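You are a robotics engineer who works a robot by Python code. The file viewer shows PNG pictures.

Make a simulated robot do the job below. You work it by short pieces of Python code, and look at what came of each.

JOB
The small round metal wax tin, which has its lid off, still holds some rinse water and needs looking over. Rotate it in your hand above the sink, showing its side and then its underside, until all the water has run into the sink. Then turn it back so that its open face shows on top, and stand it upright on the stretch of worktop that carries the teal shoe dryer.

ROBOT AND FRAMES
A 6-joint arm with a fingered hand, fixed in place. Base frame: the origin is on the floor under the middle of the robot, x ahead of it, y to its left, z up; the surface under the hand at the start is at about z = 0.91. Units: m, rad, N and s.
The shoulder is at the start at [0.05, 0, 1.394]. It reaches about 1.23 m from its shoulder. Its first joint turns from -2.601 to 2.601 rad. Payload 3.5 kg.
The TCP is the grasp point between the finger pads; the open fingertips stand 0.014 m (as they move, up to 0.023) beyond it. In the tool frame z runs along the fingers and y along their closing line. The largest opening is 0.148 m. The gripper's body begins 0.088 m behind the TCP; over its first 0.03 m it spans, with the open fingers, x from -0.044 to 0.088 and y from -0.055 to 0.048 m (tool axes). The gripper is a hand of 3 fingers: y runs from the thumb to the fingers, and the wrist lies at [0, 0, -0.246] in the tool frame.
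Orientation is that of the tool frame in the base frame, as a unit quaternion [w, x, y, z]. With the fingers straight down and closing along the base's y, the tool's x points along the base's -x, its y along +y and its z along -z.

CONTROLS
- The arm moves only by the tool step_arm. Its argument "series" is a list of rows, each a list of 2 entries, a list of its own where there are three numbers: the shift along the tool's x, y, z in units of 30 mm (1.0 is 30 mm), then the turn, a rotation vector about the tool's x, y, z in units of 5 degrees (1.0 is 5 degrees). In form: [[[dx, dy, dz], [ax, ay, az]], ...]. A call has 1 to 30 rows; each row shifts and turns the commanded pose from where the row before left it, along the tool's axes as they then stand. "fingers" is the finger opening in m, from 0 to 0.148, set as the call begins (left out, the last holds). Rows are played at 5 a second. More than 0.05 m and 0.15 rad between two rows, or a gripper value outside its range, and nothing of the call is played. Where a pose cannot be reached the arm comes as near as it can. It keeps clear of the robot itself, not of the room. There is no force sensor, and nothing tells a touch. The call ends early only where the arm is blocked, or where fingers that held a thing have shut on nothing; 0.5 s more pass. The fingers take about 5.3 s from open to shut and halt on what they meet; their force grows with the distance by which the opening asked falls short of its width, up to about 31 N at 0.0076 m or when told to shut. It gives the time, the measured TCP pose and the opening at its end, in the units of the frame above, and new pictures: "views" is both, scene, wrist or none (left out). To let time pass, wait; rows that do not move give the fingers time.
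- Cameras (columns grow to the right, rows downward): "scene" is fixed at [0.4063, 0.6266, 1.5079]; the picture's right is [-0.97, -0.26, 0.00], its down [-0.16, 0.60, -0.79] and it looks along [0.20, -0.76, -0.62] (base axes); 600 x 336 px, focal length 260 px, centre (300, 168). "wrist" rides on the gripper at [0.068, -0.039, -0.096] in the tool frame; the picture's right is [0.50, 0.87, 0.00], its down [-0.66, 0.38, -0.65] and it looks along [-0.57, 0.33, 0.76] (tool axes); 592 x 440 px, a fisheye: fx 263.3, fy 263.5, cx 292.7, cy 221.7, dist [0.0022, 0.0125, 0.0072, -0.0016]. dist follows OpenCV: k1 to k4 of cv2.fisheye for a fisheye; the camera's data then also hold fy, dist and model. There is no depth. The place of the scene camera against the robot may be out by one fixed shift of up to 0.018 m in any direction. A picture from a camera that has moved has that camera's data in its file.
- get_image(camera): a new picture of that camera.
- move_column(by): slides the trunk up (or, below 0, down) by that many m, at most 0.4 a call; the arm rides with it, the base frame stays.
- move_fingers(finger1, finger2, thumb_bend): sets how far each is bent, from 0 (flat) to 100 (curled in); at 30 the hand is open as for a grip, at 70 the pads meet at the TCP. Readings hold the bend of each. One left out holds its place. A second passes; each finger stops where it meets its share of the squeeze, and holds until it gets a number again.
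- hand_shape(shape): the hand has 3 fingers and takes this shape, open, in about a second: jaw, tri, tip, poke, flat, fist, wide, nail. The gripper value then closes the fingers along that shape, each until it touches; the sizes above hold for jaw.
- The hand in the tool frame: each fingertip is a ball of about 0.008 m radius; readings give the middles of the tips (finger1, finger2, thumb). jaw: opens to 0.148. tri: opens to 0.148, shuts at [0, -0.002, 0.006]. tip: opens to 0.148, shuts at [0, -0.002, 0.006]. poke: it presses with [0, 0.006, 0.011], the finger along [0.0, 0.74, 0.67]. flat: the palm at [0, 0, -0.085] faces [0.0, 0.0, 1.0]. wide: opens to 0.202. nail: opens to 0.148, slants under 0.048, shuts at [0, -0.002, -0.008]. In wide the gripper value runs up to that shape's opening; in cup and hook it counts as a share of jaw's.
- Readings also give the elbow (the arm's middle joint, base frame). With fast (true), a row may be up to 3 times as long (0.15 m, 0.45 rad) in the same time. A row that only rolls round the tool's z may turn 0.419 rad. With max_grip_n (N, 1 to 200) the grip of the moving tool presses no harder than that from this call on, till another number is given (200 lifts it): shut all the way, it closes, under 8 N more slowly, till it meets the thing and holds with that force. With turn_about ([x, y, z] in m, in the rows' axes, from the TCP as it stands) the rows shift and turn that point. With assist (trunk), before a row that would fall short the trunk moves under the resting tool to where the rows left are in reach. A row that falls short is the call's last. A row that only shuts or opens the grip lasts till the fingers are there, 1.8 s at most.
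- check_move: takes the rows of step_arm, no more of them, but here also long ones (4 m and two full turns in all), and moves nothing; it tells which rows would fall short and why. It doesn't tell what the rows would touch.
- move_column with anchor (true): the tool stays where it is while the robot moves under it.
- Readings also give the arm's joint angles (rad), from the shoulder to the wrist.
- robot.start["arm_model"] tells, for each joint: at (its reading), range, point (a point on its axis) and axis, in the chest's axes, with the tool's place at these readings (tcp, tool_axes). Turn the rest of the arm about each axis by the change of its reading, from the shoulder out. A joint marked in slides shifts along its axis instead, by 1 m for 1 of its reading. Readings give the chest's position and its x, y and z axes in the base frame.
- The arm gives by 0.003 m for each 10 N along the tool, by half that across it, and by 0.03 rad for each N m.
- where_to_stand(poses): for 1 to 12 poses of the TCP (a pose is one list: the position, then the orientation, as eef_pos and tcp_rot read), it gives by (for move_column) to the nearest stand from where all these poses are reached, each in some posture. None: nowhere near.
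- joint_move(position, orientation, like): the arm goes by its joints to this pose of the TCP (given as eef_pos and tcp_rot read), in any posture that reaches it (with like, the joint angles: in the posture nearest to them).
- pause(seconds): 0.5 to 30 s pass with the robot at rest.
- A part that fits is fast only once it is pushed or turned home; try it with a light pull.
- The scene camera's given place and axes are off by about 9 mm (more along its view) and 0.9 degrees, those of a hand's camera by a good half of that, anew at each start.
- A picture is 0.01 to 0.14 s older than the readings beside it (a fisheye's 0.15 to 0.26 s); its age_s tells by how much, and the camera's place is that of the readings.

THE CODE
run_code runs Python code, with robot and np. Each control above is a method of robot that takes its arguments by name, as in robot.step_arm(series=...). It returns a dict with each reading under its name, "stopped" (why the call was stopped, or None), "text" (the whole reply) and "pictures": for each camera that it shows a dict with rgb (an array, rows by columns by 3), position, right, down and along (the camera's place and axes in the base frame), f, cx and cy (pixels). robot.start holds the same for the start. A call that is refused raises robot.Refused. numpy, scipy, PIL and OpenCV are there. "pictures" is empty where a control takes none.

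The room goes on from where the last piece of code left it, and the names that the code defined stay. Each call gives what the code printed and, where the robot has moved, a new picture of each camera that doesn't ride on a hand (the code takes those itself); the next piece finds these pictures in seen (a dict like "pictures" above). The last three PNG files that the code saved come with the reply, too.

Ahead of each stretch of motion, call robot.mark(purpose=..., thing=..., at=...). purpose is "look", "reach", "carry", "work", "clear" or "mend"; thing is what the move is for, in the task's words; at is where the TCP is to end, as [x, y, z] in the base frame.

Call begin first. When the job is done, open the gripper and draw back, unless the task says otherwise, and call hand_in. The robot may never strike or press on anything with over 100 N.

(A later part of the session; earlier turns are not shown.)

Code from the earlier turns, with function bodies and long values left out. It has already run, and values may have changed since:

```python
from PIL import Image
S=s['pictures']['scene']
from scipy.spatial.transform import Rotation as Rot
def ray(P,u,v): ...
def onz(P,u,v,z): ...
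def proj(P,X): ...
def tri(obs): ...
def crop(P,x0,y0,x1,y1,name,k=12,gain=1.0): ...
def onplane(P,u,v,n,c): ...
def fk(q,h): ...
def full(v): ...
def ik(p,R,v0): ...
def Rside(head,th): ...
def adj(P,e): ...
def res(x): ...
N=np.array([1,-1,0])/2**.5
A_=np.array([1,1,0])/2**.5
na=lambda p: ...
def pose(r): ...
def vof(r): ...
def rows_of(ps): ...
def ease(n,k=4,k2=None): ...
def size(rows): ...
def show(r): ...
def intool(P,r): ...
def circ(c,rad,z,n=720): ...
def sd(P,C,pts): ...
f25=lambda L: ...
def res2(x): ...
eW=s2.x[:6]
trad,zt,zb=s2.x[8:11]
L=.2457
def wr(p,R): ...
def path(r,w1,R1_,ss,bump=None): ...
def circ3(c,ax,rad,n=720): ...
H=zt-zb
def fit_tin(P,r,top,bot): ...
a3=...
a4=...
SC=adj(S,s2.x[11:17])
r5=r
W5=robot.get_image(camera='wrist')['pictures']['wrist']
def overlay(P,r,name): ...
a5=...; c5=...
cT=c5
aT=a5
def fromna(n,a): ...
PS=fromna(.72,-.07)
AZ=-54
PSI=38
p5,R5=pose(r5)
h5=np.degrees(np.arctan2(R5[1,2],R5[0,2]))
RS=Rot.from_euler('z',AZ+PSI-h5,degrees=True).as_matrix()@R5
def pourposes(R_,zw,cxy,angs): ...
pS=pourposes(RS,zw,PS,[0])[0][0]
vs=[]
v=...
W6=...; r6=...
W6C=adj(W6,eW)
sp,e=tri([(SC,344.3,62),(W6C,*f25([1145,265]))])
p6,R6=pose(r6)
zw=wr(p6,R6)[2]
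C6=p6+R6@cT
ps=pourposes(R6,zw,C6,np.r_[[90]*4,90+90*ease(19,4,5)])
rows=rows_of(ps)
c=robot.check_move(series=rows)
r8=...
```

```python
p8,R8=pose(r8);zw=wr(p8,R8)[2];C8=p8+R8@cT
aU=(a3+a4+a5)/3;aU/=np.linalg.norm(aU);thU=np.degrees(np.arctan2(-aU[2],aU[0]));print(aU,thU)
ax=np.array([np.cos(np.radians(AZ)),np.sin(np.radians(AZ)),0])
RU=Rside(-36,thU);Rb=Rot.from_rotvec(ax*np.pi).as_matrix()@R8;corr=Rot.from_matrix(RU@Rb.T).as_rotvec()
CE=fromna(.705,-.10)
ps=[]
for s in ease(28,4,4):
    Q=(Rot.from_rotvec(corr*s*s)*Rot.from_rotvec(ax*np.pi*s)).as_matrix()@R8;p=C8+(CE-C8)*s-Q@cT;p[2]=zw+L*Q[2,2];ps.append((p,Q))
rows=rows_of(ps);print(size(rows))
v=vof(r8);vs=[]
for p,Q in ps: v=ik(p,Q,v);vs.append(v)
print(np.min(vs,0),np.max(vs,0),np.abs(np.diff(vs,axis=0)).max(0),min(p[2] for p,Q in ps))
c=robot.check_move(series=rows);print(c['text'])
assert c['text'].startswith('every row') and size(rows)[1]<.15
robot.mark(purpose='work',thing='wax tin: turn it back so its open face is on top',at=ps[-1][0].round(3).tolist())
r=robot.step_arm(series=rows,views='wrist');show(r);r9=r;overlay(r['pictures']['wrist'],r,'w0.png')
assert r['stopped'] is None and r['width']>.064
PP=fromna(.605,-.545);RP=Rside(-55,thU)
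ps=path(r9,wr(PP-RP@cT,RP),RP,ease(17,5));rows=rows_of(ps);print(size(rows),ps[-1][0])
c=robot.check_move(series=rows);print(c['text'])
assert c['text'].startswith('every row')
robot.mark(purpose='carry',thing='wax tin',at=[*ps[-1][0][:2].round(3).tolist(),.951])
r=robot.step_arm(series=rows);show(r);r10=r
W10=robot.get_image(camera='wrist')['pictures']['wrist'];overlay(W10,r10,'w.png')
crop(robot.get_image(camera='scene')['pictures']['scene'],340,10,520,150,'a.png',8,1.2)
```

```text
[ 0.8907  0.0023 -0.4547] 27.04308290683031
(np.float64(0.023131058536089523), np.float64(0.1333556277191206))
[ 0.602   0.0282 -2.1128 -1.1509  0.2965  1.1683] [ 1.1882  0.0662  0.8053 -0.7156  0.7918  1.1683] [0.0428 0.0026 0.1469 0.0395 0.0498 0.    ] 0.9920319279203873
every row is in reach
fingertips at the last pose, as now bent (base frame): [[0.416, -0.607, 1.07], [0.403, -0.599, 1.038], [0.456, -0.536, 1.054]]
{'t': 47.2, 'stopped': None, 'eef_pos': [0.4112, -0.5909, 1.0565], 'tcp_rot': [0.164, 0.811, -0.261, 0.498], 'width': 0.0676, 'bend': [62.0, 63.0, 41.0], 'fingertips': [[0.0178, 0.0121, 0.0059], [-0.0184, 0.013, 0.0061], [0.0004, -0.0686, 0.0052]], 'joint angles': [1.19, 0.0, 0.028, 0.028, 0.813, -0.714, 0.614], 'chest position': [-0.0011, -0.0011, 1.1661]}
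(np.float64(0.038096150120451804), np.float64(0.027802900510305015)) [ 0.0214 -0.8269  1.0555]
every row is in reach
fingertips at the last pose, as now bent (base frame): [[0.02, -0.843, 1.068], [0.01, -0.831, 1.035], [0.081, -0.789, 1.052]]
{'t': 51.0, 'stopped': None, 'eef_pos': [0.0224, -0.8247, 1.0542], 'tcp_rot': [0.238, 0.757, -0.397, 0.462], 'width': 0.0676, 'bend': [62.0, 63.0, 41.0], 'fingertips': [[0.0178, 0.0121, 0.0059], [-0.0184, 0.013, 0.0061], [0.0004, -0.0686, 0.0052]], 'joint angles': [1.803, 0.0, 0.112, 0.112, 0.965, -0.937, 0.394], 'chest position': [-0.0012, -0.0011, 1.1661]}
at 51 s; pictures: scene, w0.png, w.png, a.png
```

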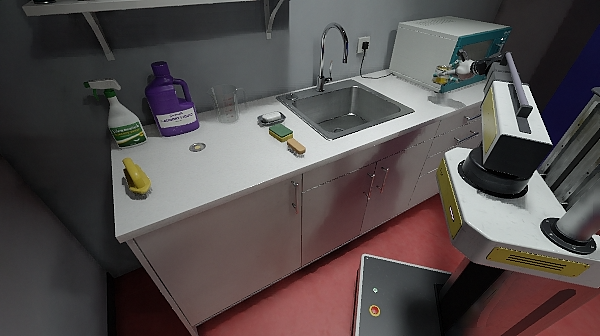

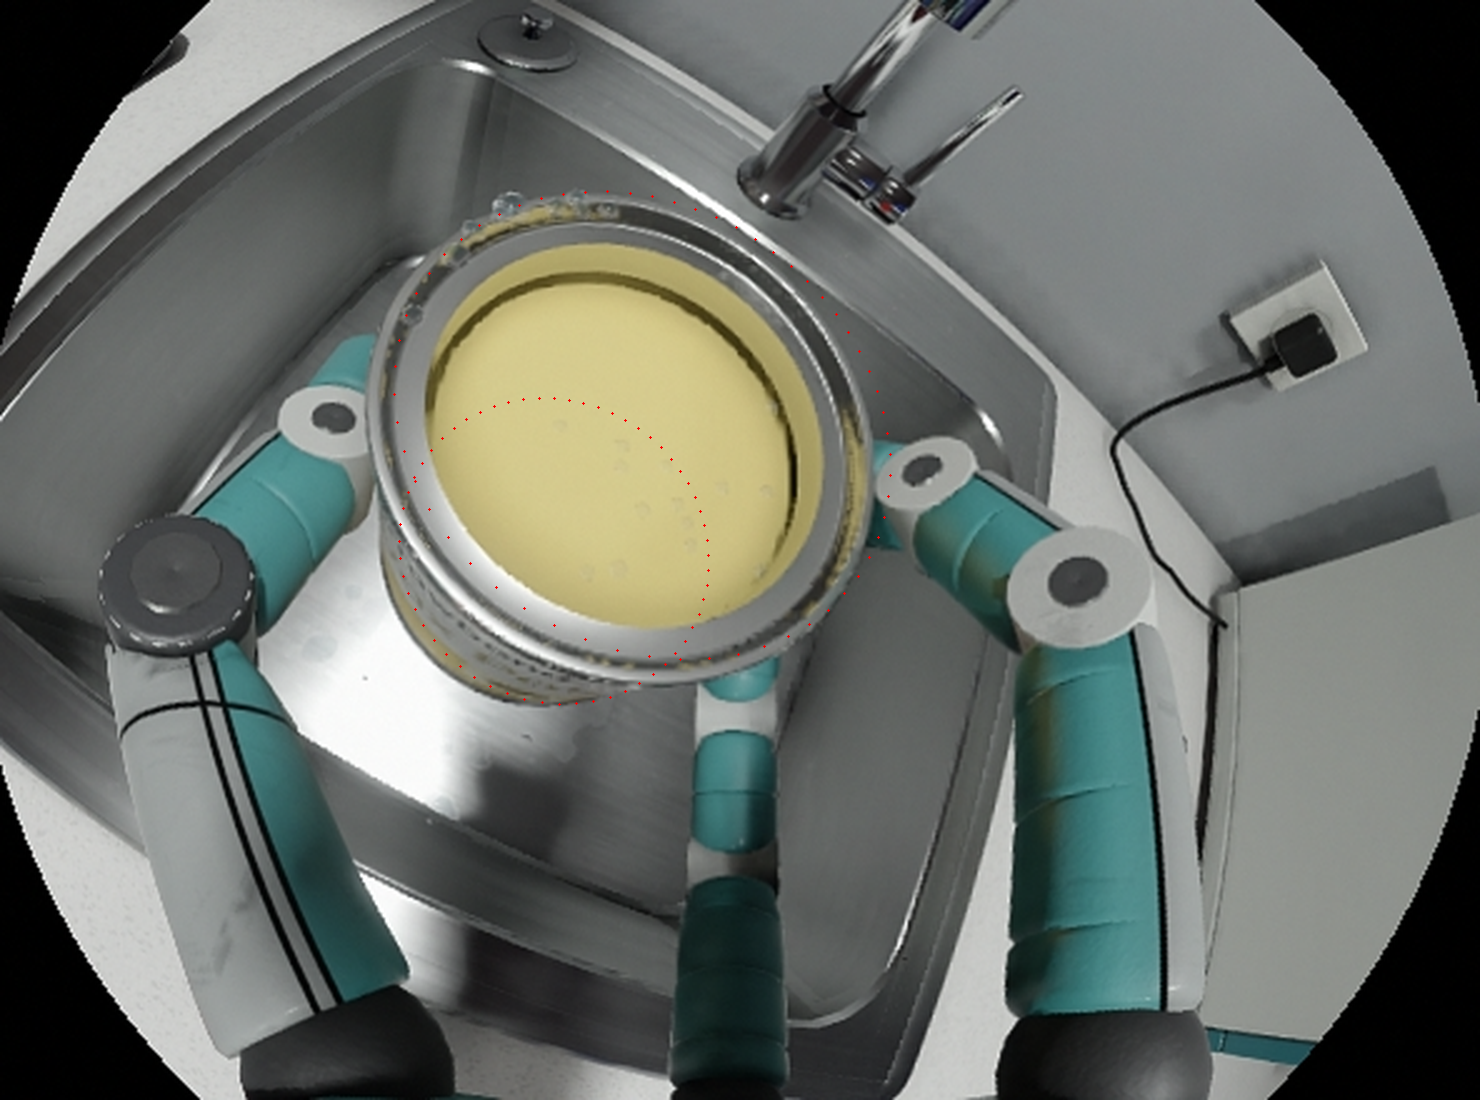

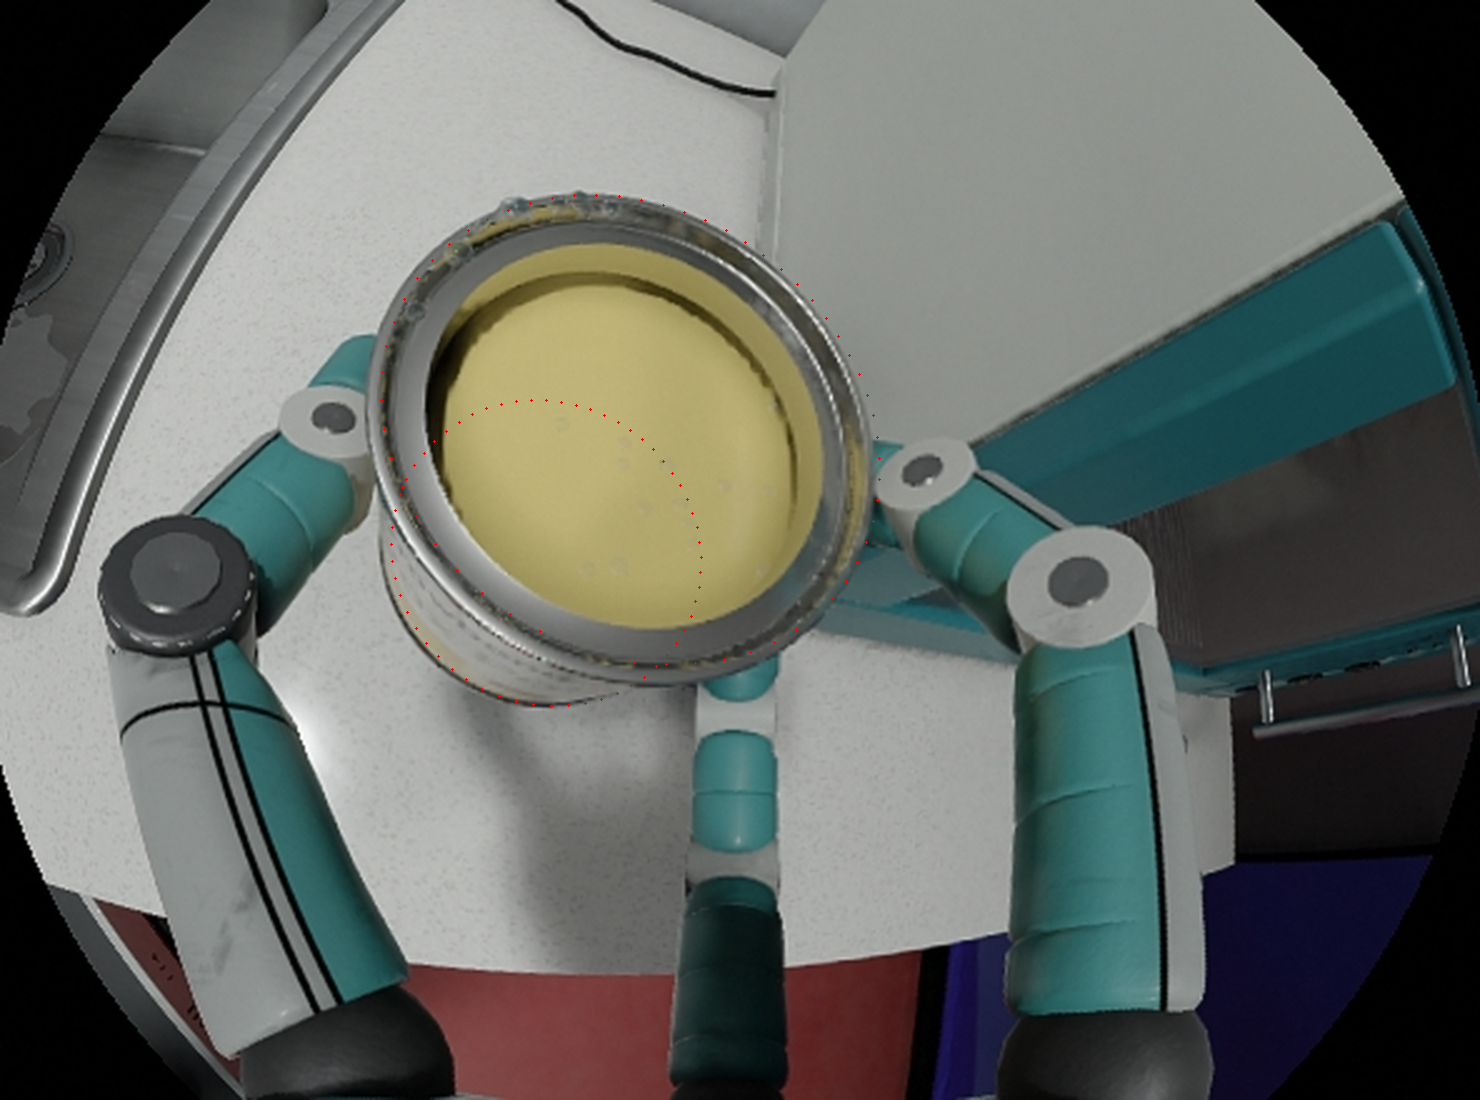

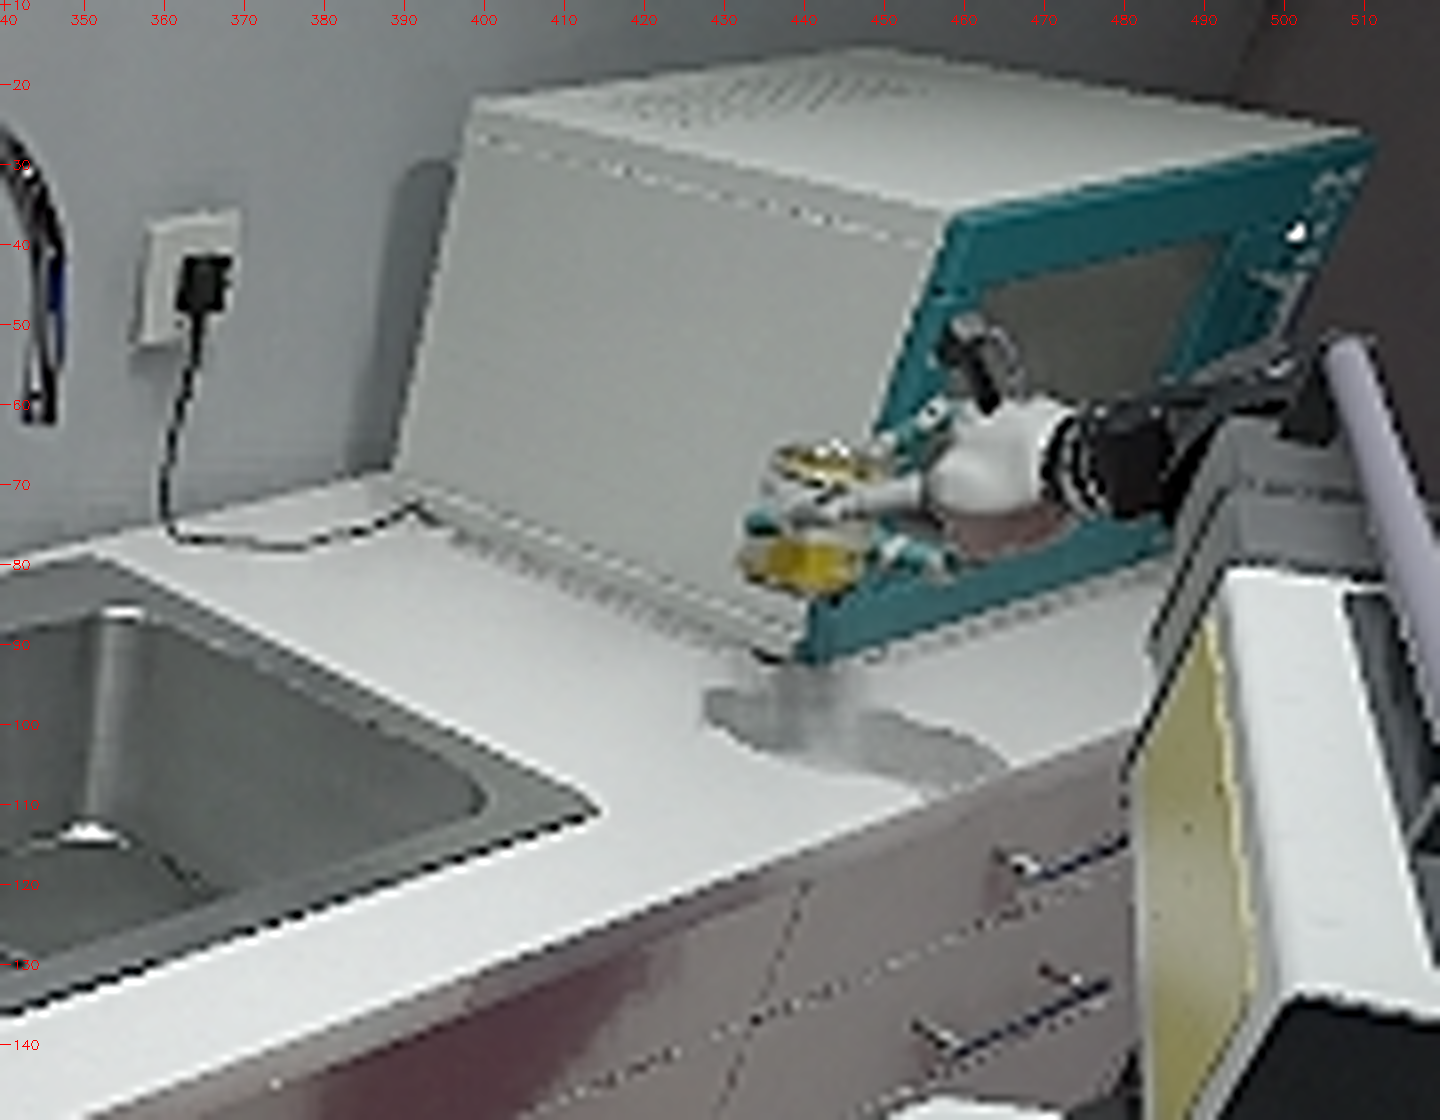

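```python
Q=adj(W10,eW)
for uv in ((450,969),(650,974),(900,953),(1234,864),(30,616),(150,395)): print(uv,na(onz(Q,*f25(uv),.911)))
p10,R10=pose(r10);print(na(p10+R10@cT),R10@aU,R10@aT)
robot.mark(purpose='carry',thing='wax tin',at=[*p10[:2].round(3).tolist(),.951])
r=robot.move_column(by=-.1037);show(r);r11=r
W11=robot.get_image(camera='wrist')['pictures']['wrist'];overlay(W11,r11,'w0.png')
if r['stopped'] is None and abs(r['eef_pos'][2]-.9505)<.003:
    robot.mark(purpose='clear',thing='wax tin',at=r['eef_pos'])
    r=robot.move_fingers(finger1=62,finger2=62,thumb_bend=22);show(r);r12=r
    W12=robot.get_image(camera='wrist')['pictures']['wrist'];overlay(W12,r12,'w.png')
crop(robot.get_image(camera='scene')['pictures']['scene'],380,50,500,140,'a.png',10,1.2)
```

```text
(450, 969) [ 0.4754 -0.5384  0.911 ]
(650, 974) [ 0.4769 -0.6157  0.911 ]
(900, 953) [ 0.4769 -0.7423  0.911 ]
(1234, 864) [ 0.48   -1.1624  0.911 ]
(30, 616) [ 0.5673 -0.3556  0.911 ]
(150, 395) [ 0.6638 -0.374   0.911 ]
[ 0.6042 -0.5427  1.0524] [-0.0036 -0.0101  0.9999] [-0.0125 -0.0071  0.9999]
{'t': 52.7, 'stopped': None, 'eef_pos': [0.0229, -0.8253, 0.9506], 'tcp_rot': [0.24, 0.755, -0.396, 0.464], 'width': 0.0676, 'bend': [62.0, 63.0, 41.0], 'fingertips': [[0.0191, 0.0121, 0.0057], [-0.0168, 0.0134, 0.0059], [0.0004, -0.0686, 0.0052]], 'joint angles': [1.803, 0.0, 0.112, 0.112, 0.969, -0.935, 0.391], 'chest position': [0.0, 0.0002, 1.0623]}
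{'t': 54.6, 'stopped': None, 'eef_pos': [0.0227, -0.825, 0.9506], 'tcp_rot': [0.239, 0.755, -0.397, 0.463], 'width': 0.0905, 'bend': [62.0, 62.0, 31.0], 'fingertips': [[0.0191, 0.0121, 0.0057], [-0.0185, 0.0107, 0.006], [-0.0002, -0.0918, 0.0008]], 'joint angles': [1.803, 0.0, 0.112, 0.112, 0.97, -0.937, 0.393], 'chest position': [0.0, 0.0002, 1.0623]}
at 55 s; pictures: scene, w0.png, w.png, a.png
```

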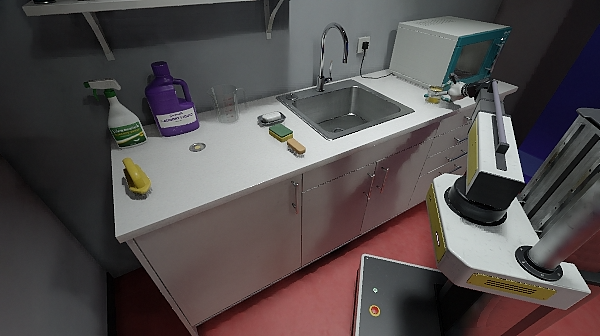

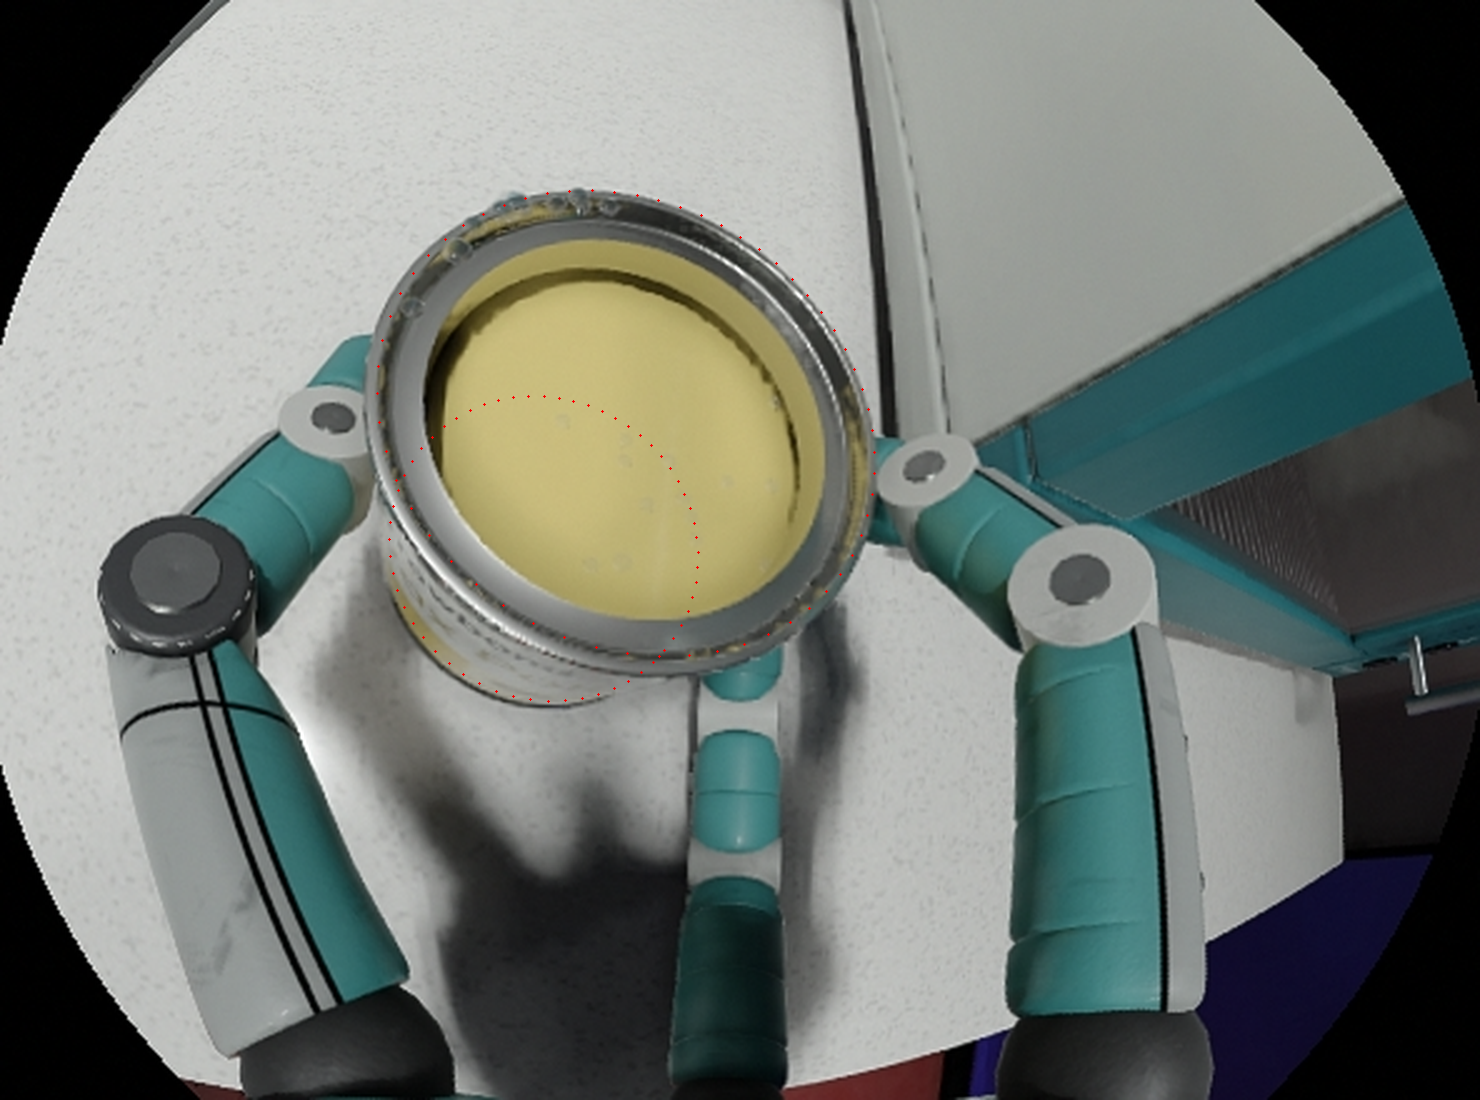

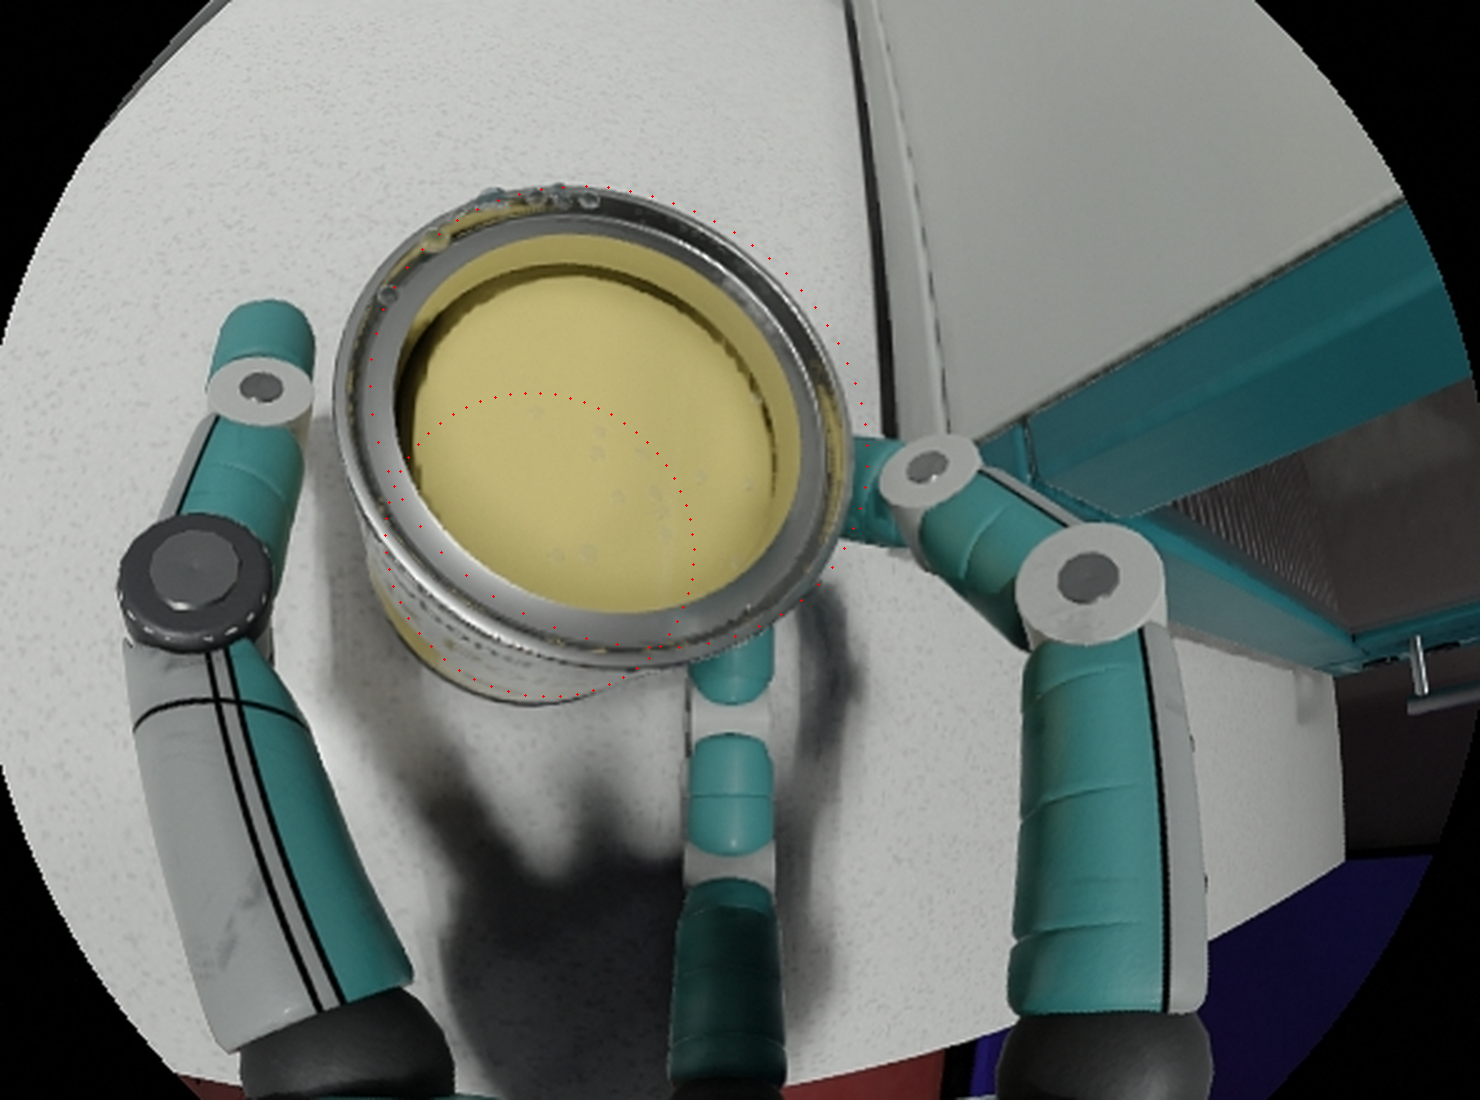

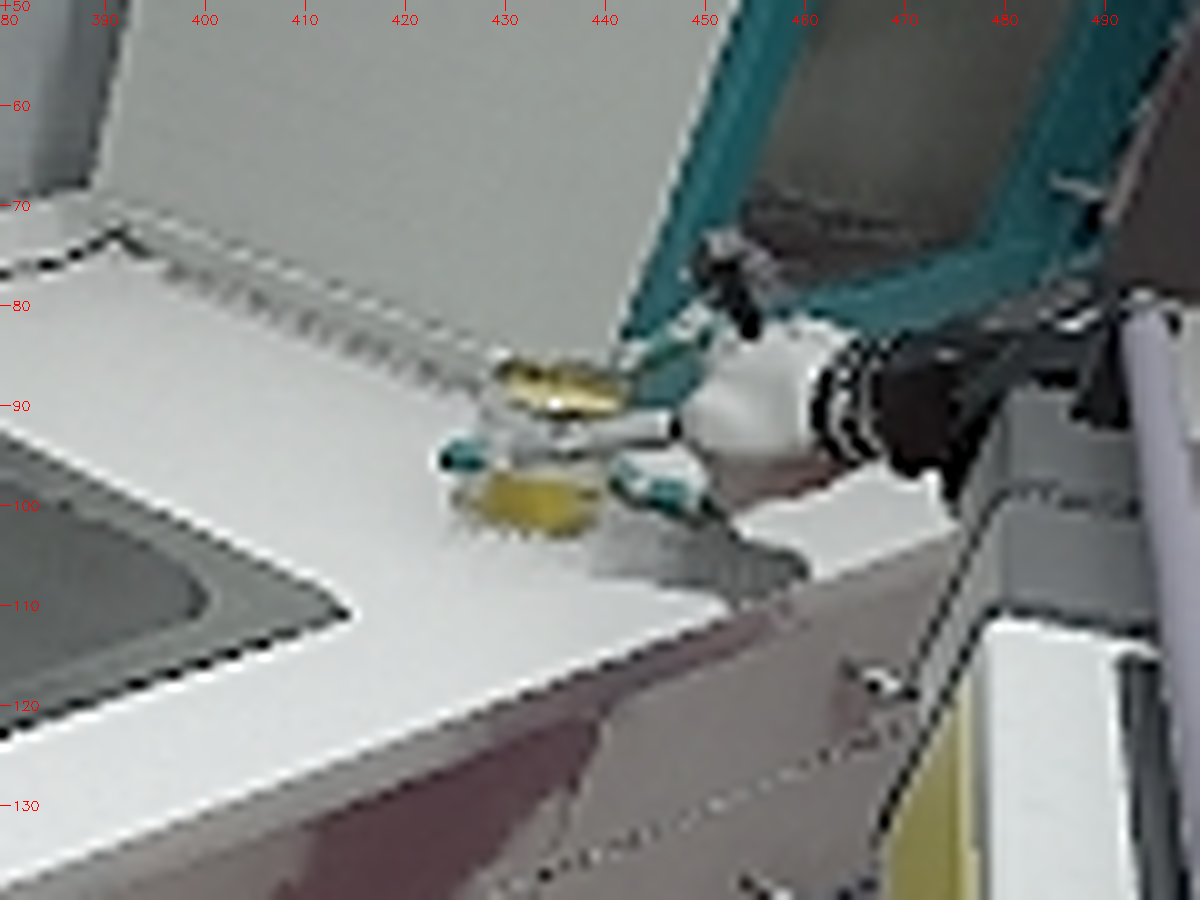

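```python
p,R=pose(r12);w0=wr(p,R);h=np.degrees(np.arctan2(R[1,2],R[0,2]));f=np.array([np.cos(np.radians(h)),np.sin(np.radians(h)),0]);y=np.array([f[1],-f[0],0])
ps=[]
for i,s in enumerate(ease(9,4,1)):
    Q=R@Rot.from_rotvec([0,np.radians(11)*s,0]).as_matrix();w=w0-f*.09*s+y*.006*min(1,i/2);ps.append((w+L*Q[:,2],Q))
ps2=[]
for s in ease(8,1,3):
    Q=R@Rot.from_rotvec([0,np.radians(11+12*s),0]).as_matrix();w=w0-f*(.09+.10*s)+y*.006;ps2.append((w+L*Q[:,2],Q))
print(na(ps[-1][0]),na(ps2[-1][0]))
c=robot.check_move(series=rows_of(ps)+rows_of(ps2));print(c['text'])
assert c['text'].startswith('every row') and ps[-1][0][2]>.985
robot.mark(purpose='clear',thing='wax tin',at=ps2[-1][0].round(3).tolist())
r=robot.step_arm(series=rows_of(ps));show(r)
assert r['stopped'] is None
r=robot.step_arm(series=rows_of(ps2),fingers=.148);show(r)
W13=robot.get_image(camera='wrist')['pictures']['wrist'];Image.fromarray(W13['rgb']).resize((1480,1100),Image.LANCZOS).save('w.png')
SF=robot.get_image(camera='scene')['pictures']['scene']
Image.fromarray(np.vstack([crop(S,70,10,530,215,None,3),crop(SF,70,10,530,215,None,3)])).save('a.png')
```

```text
[ 0.5268 -0.5609  0.9944] [ 0.4372 -0.5454  1.0449]
every row is in reach
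fingertips at the last pose, as now bent (base frame): [[-0.082, -0.708, 1.064], [-0.083, -0.705, 1.026], [0.0, -0.643, 1.046]]
{'t': 56.9, 'stopped': None, 'eef_pos': [-0.0238, -0.7696, 0.9946], 'tcp_rot': [0.279, 0.707, -0.372, 0.533], 'width': 0.095, 'bend': [62.0, 62.0, 29.0], 'fingertips': [[0.0191, 0.0121, 0.0057], [-0.0202, 0.0116, 0.0068], [0.0005, -0.0958, -0.0011]], 'joint angles': [1.92, 0.0, 0.086, 0.086, 1.232, -0.984, 0.195], 'chest position': [-0.0001, 0.0002, 1.0623]}
{'t': 59.1, 'stopped': None, 'eef_pos': [-0.0772, -0.6949, 1.0461], 'tcp_rot': [0.314, 0.648, -0.34, 0.605], 'width': 0.148, 'bend': [30.0, 30.0, 30.0], 'fingertips': [[0.0716, 0.0417, 0.0061], [-0.071, 0.041, 0.0051], [0.0002, -0.0819, 0.0061]], 'joint angles': [2.066, 0.0, 0.059, 0.061, 1.492, -1.103, 0.042], 'chest position': [0.0, 0.0002, 1.0623]}
at 59 s; pictures: scene, w.png, a.png
```

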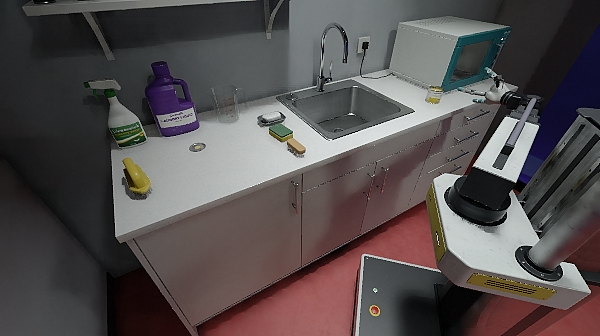

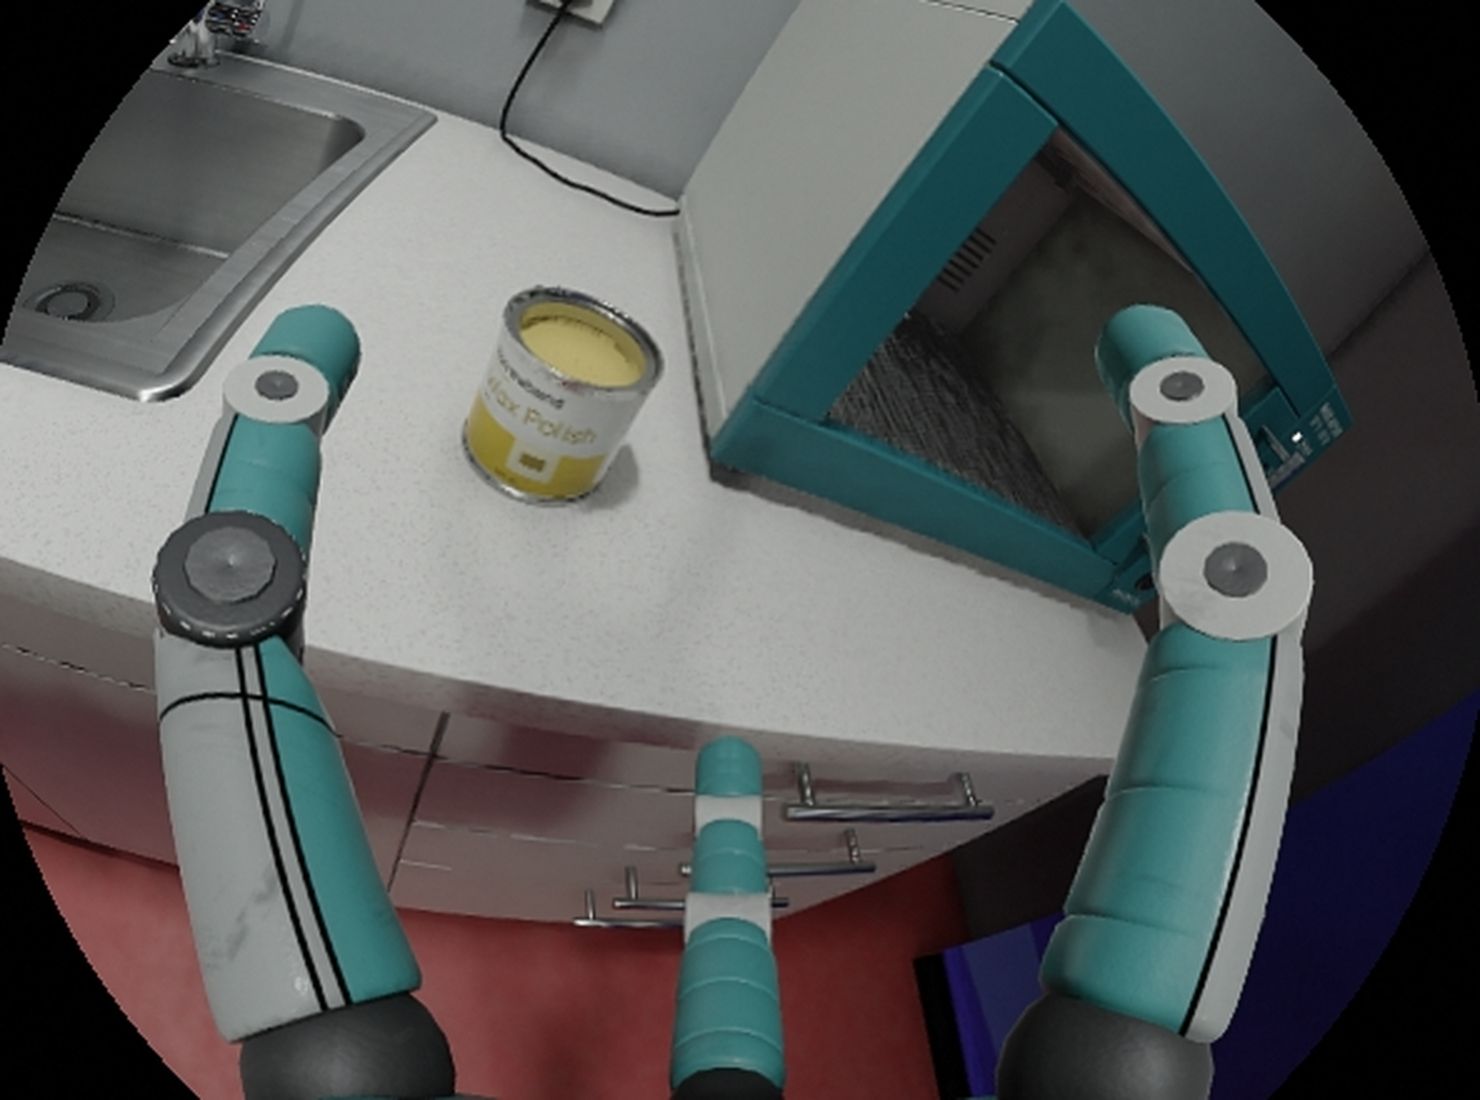

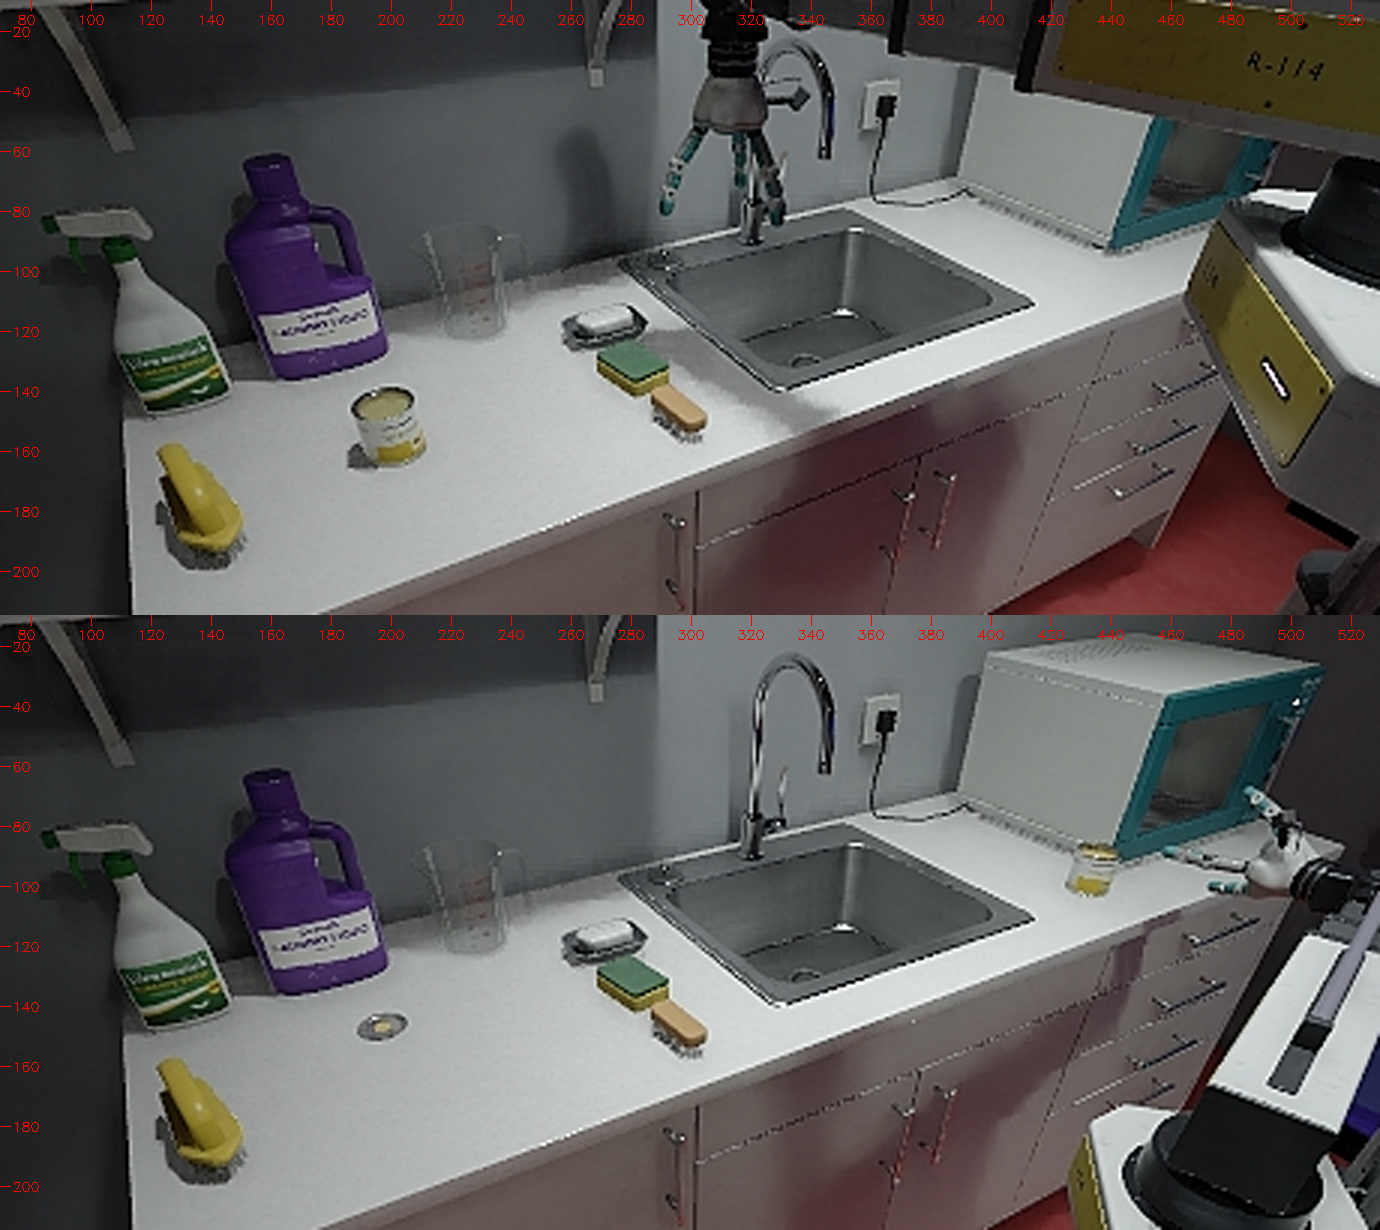

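Request:
hand_in()

```text
Handed in.
```

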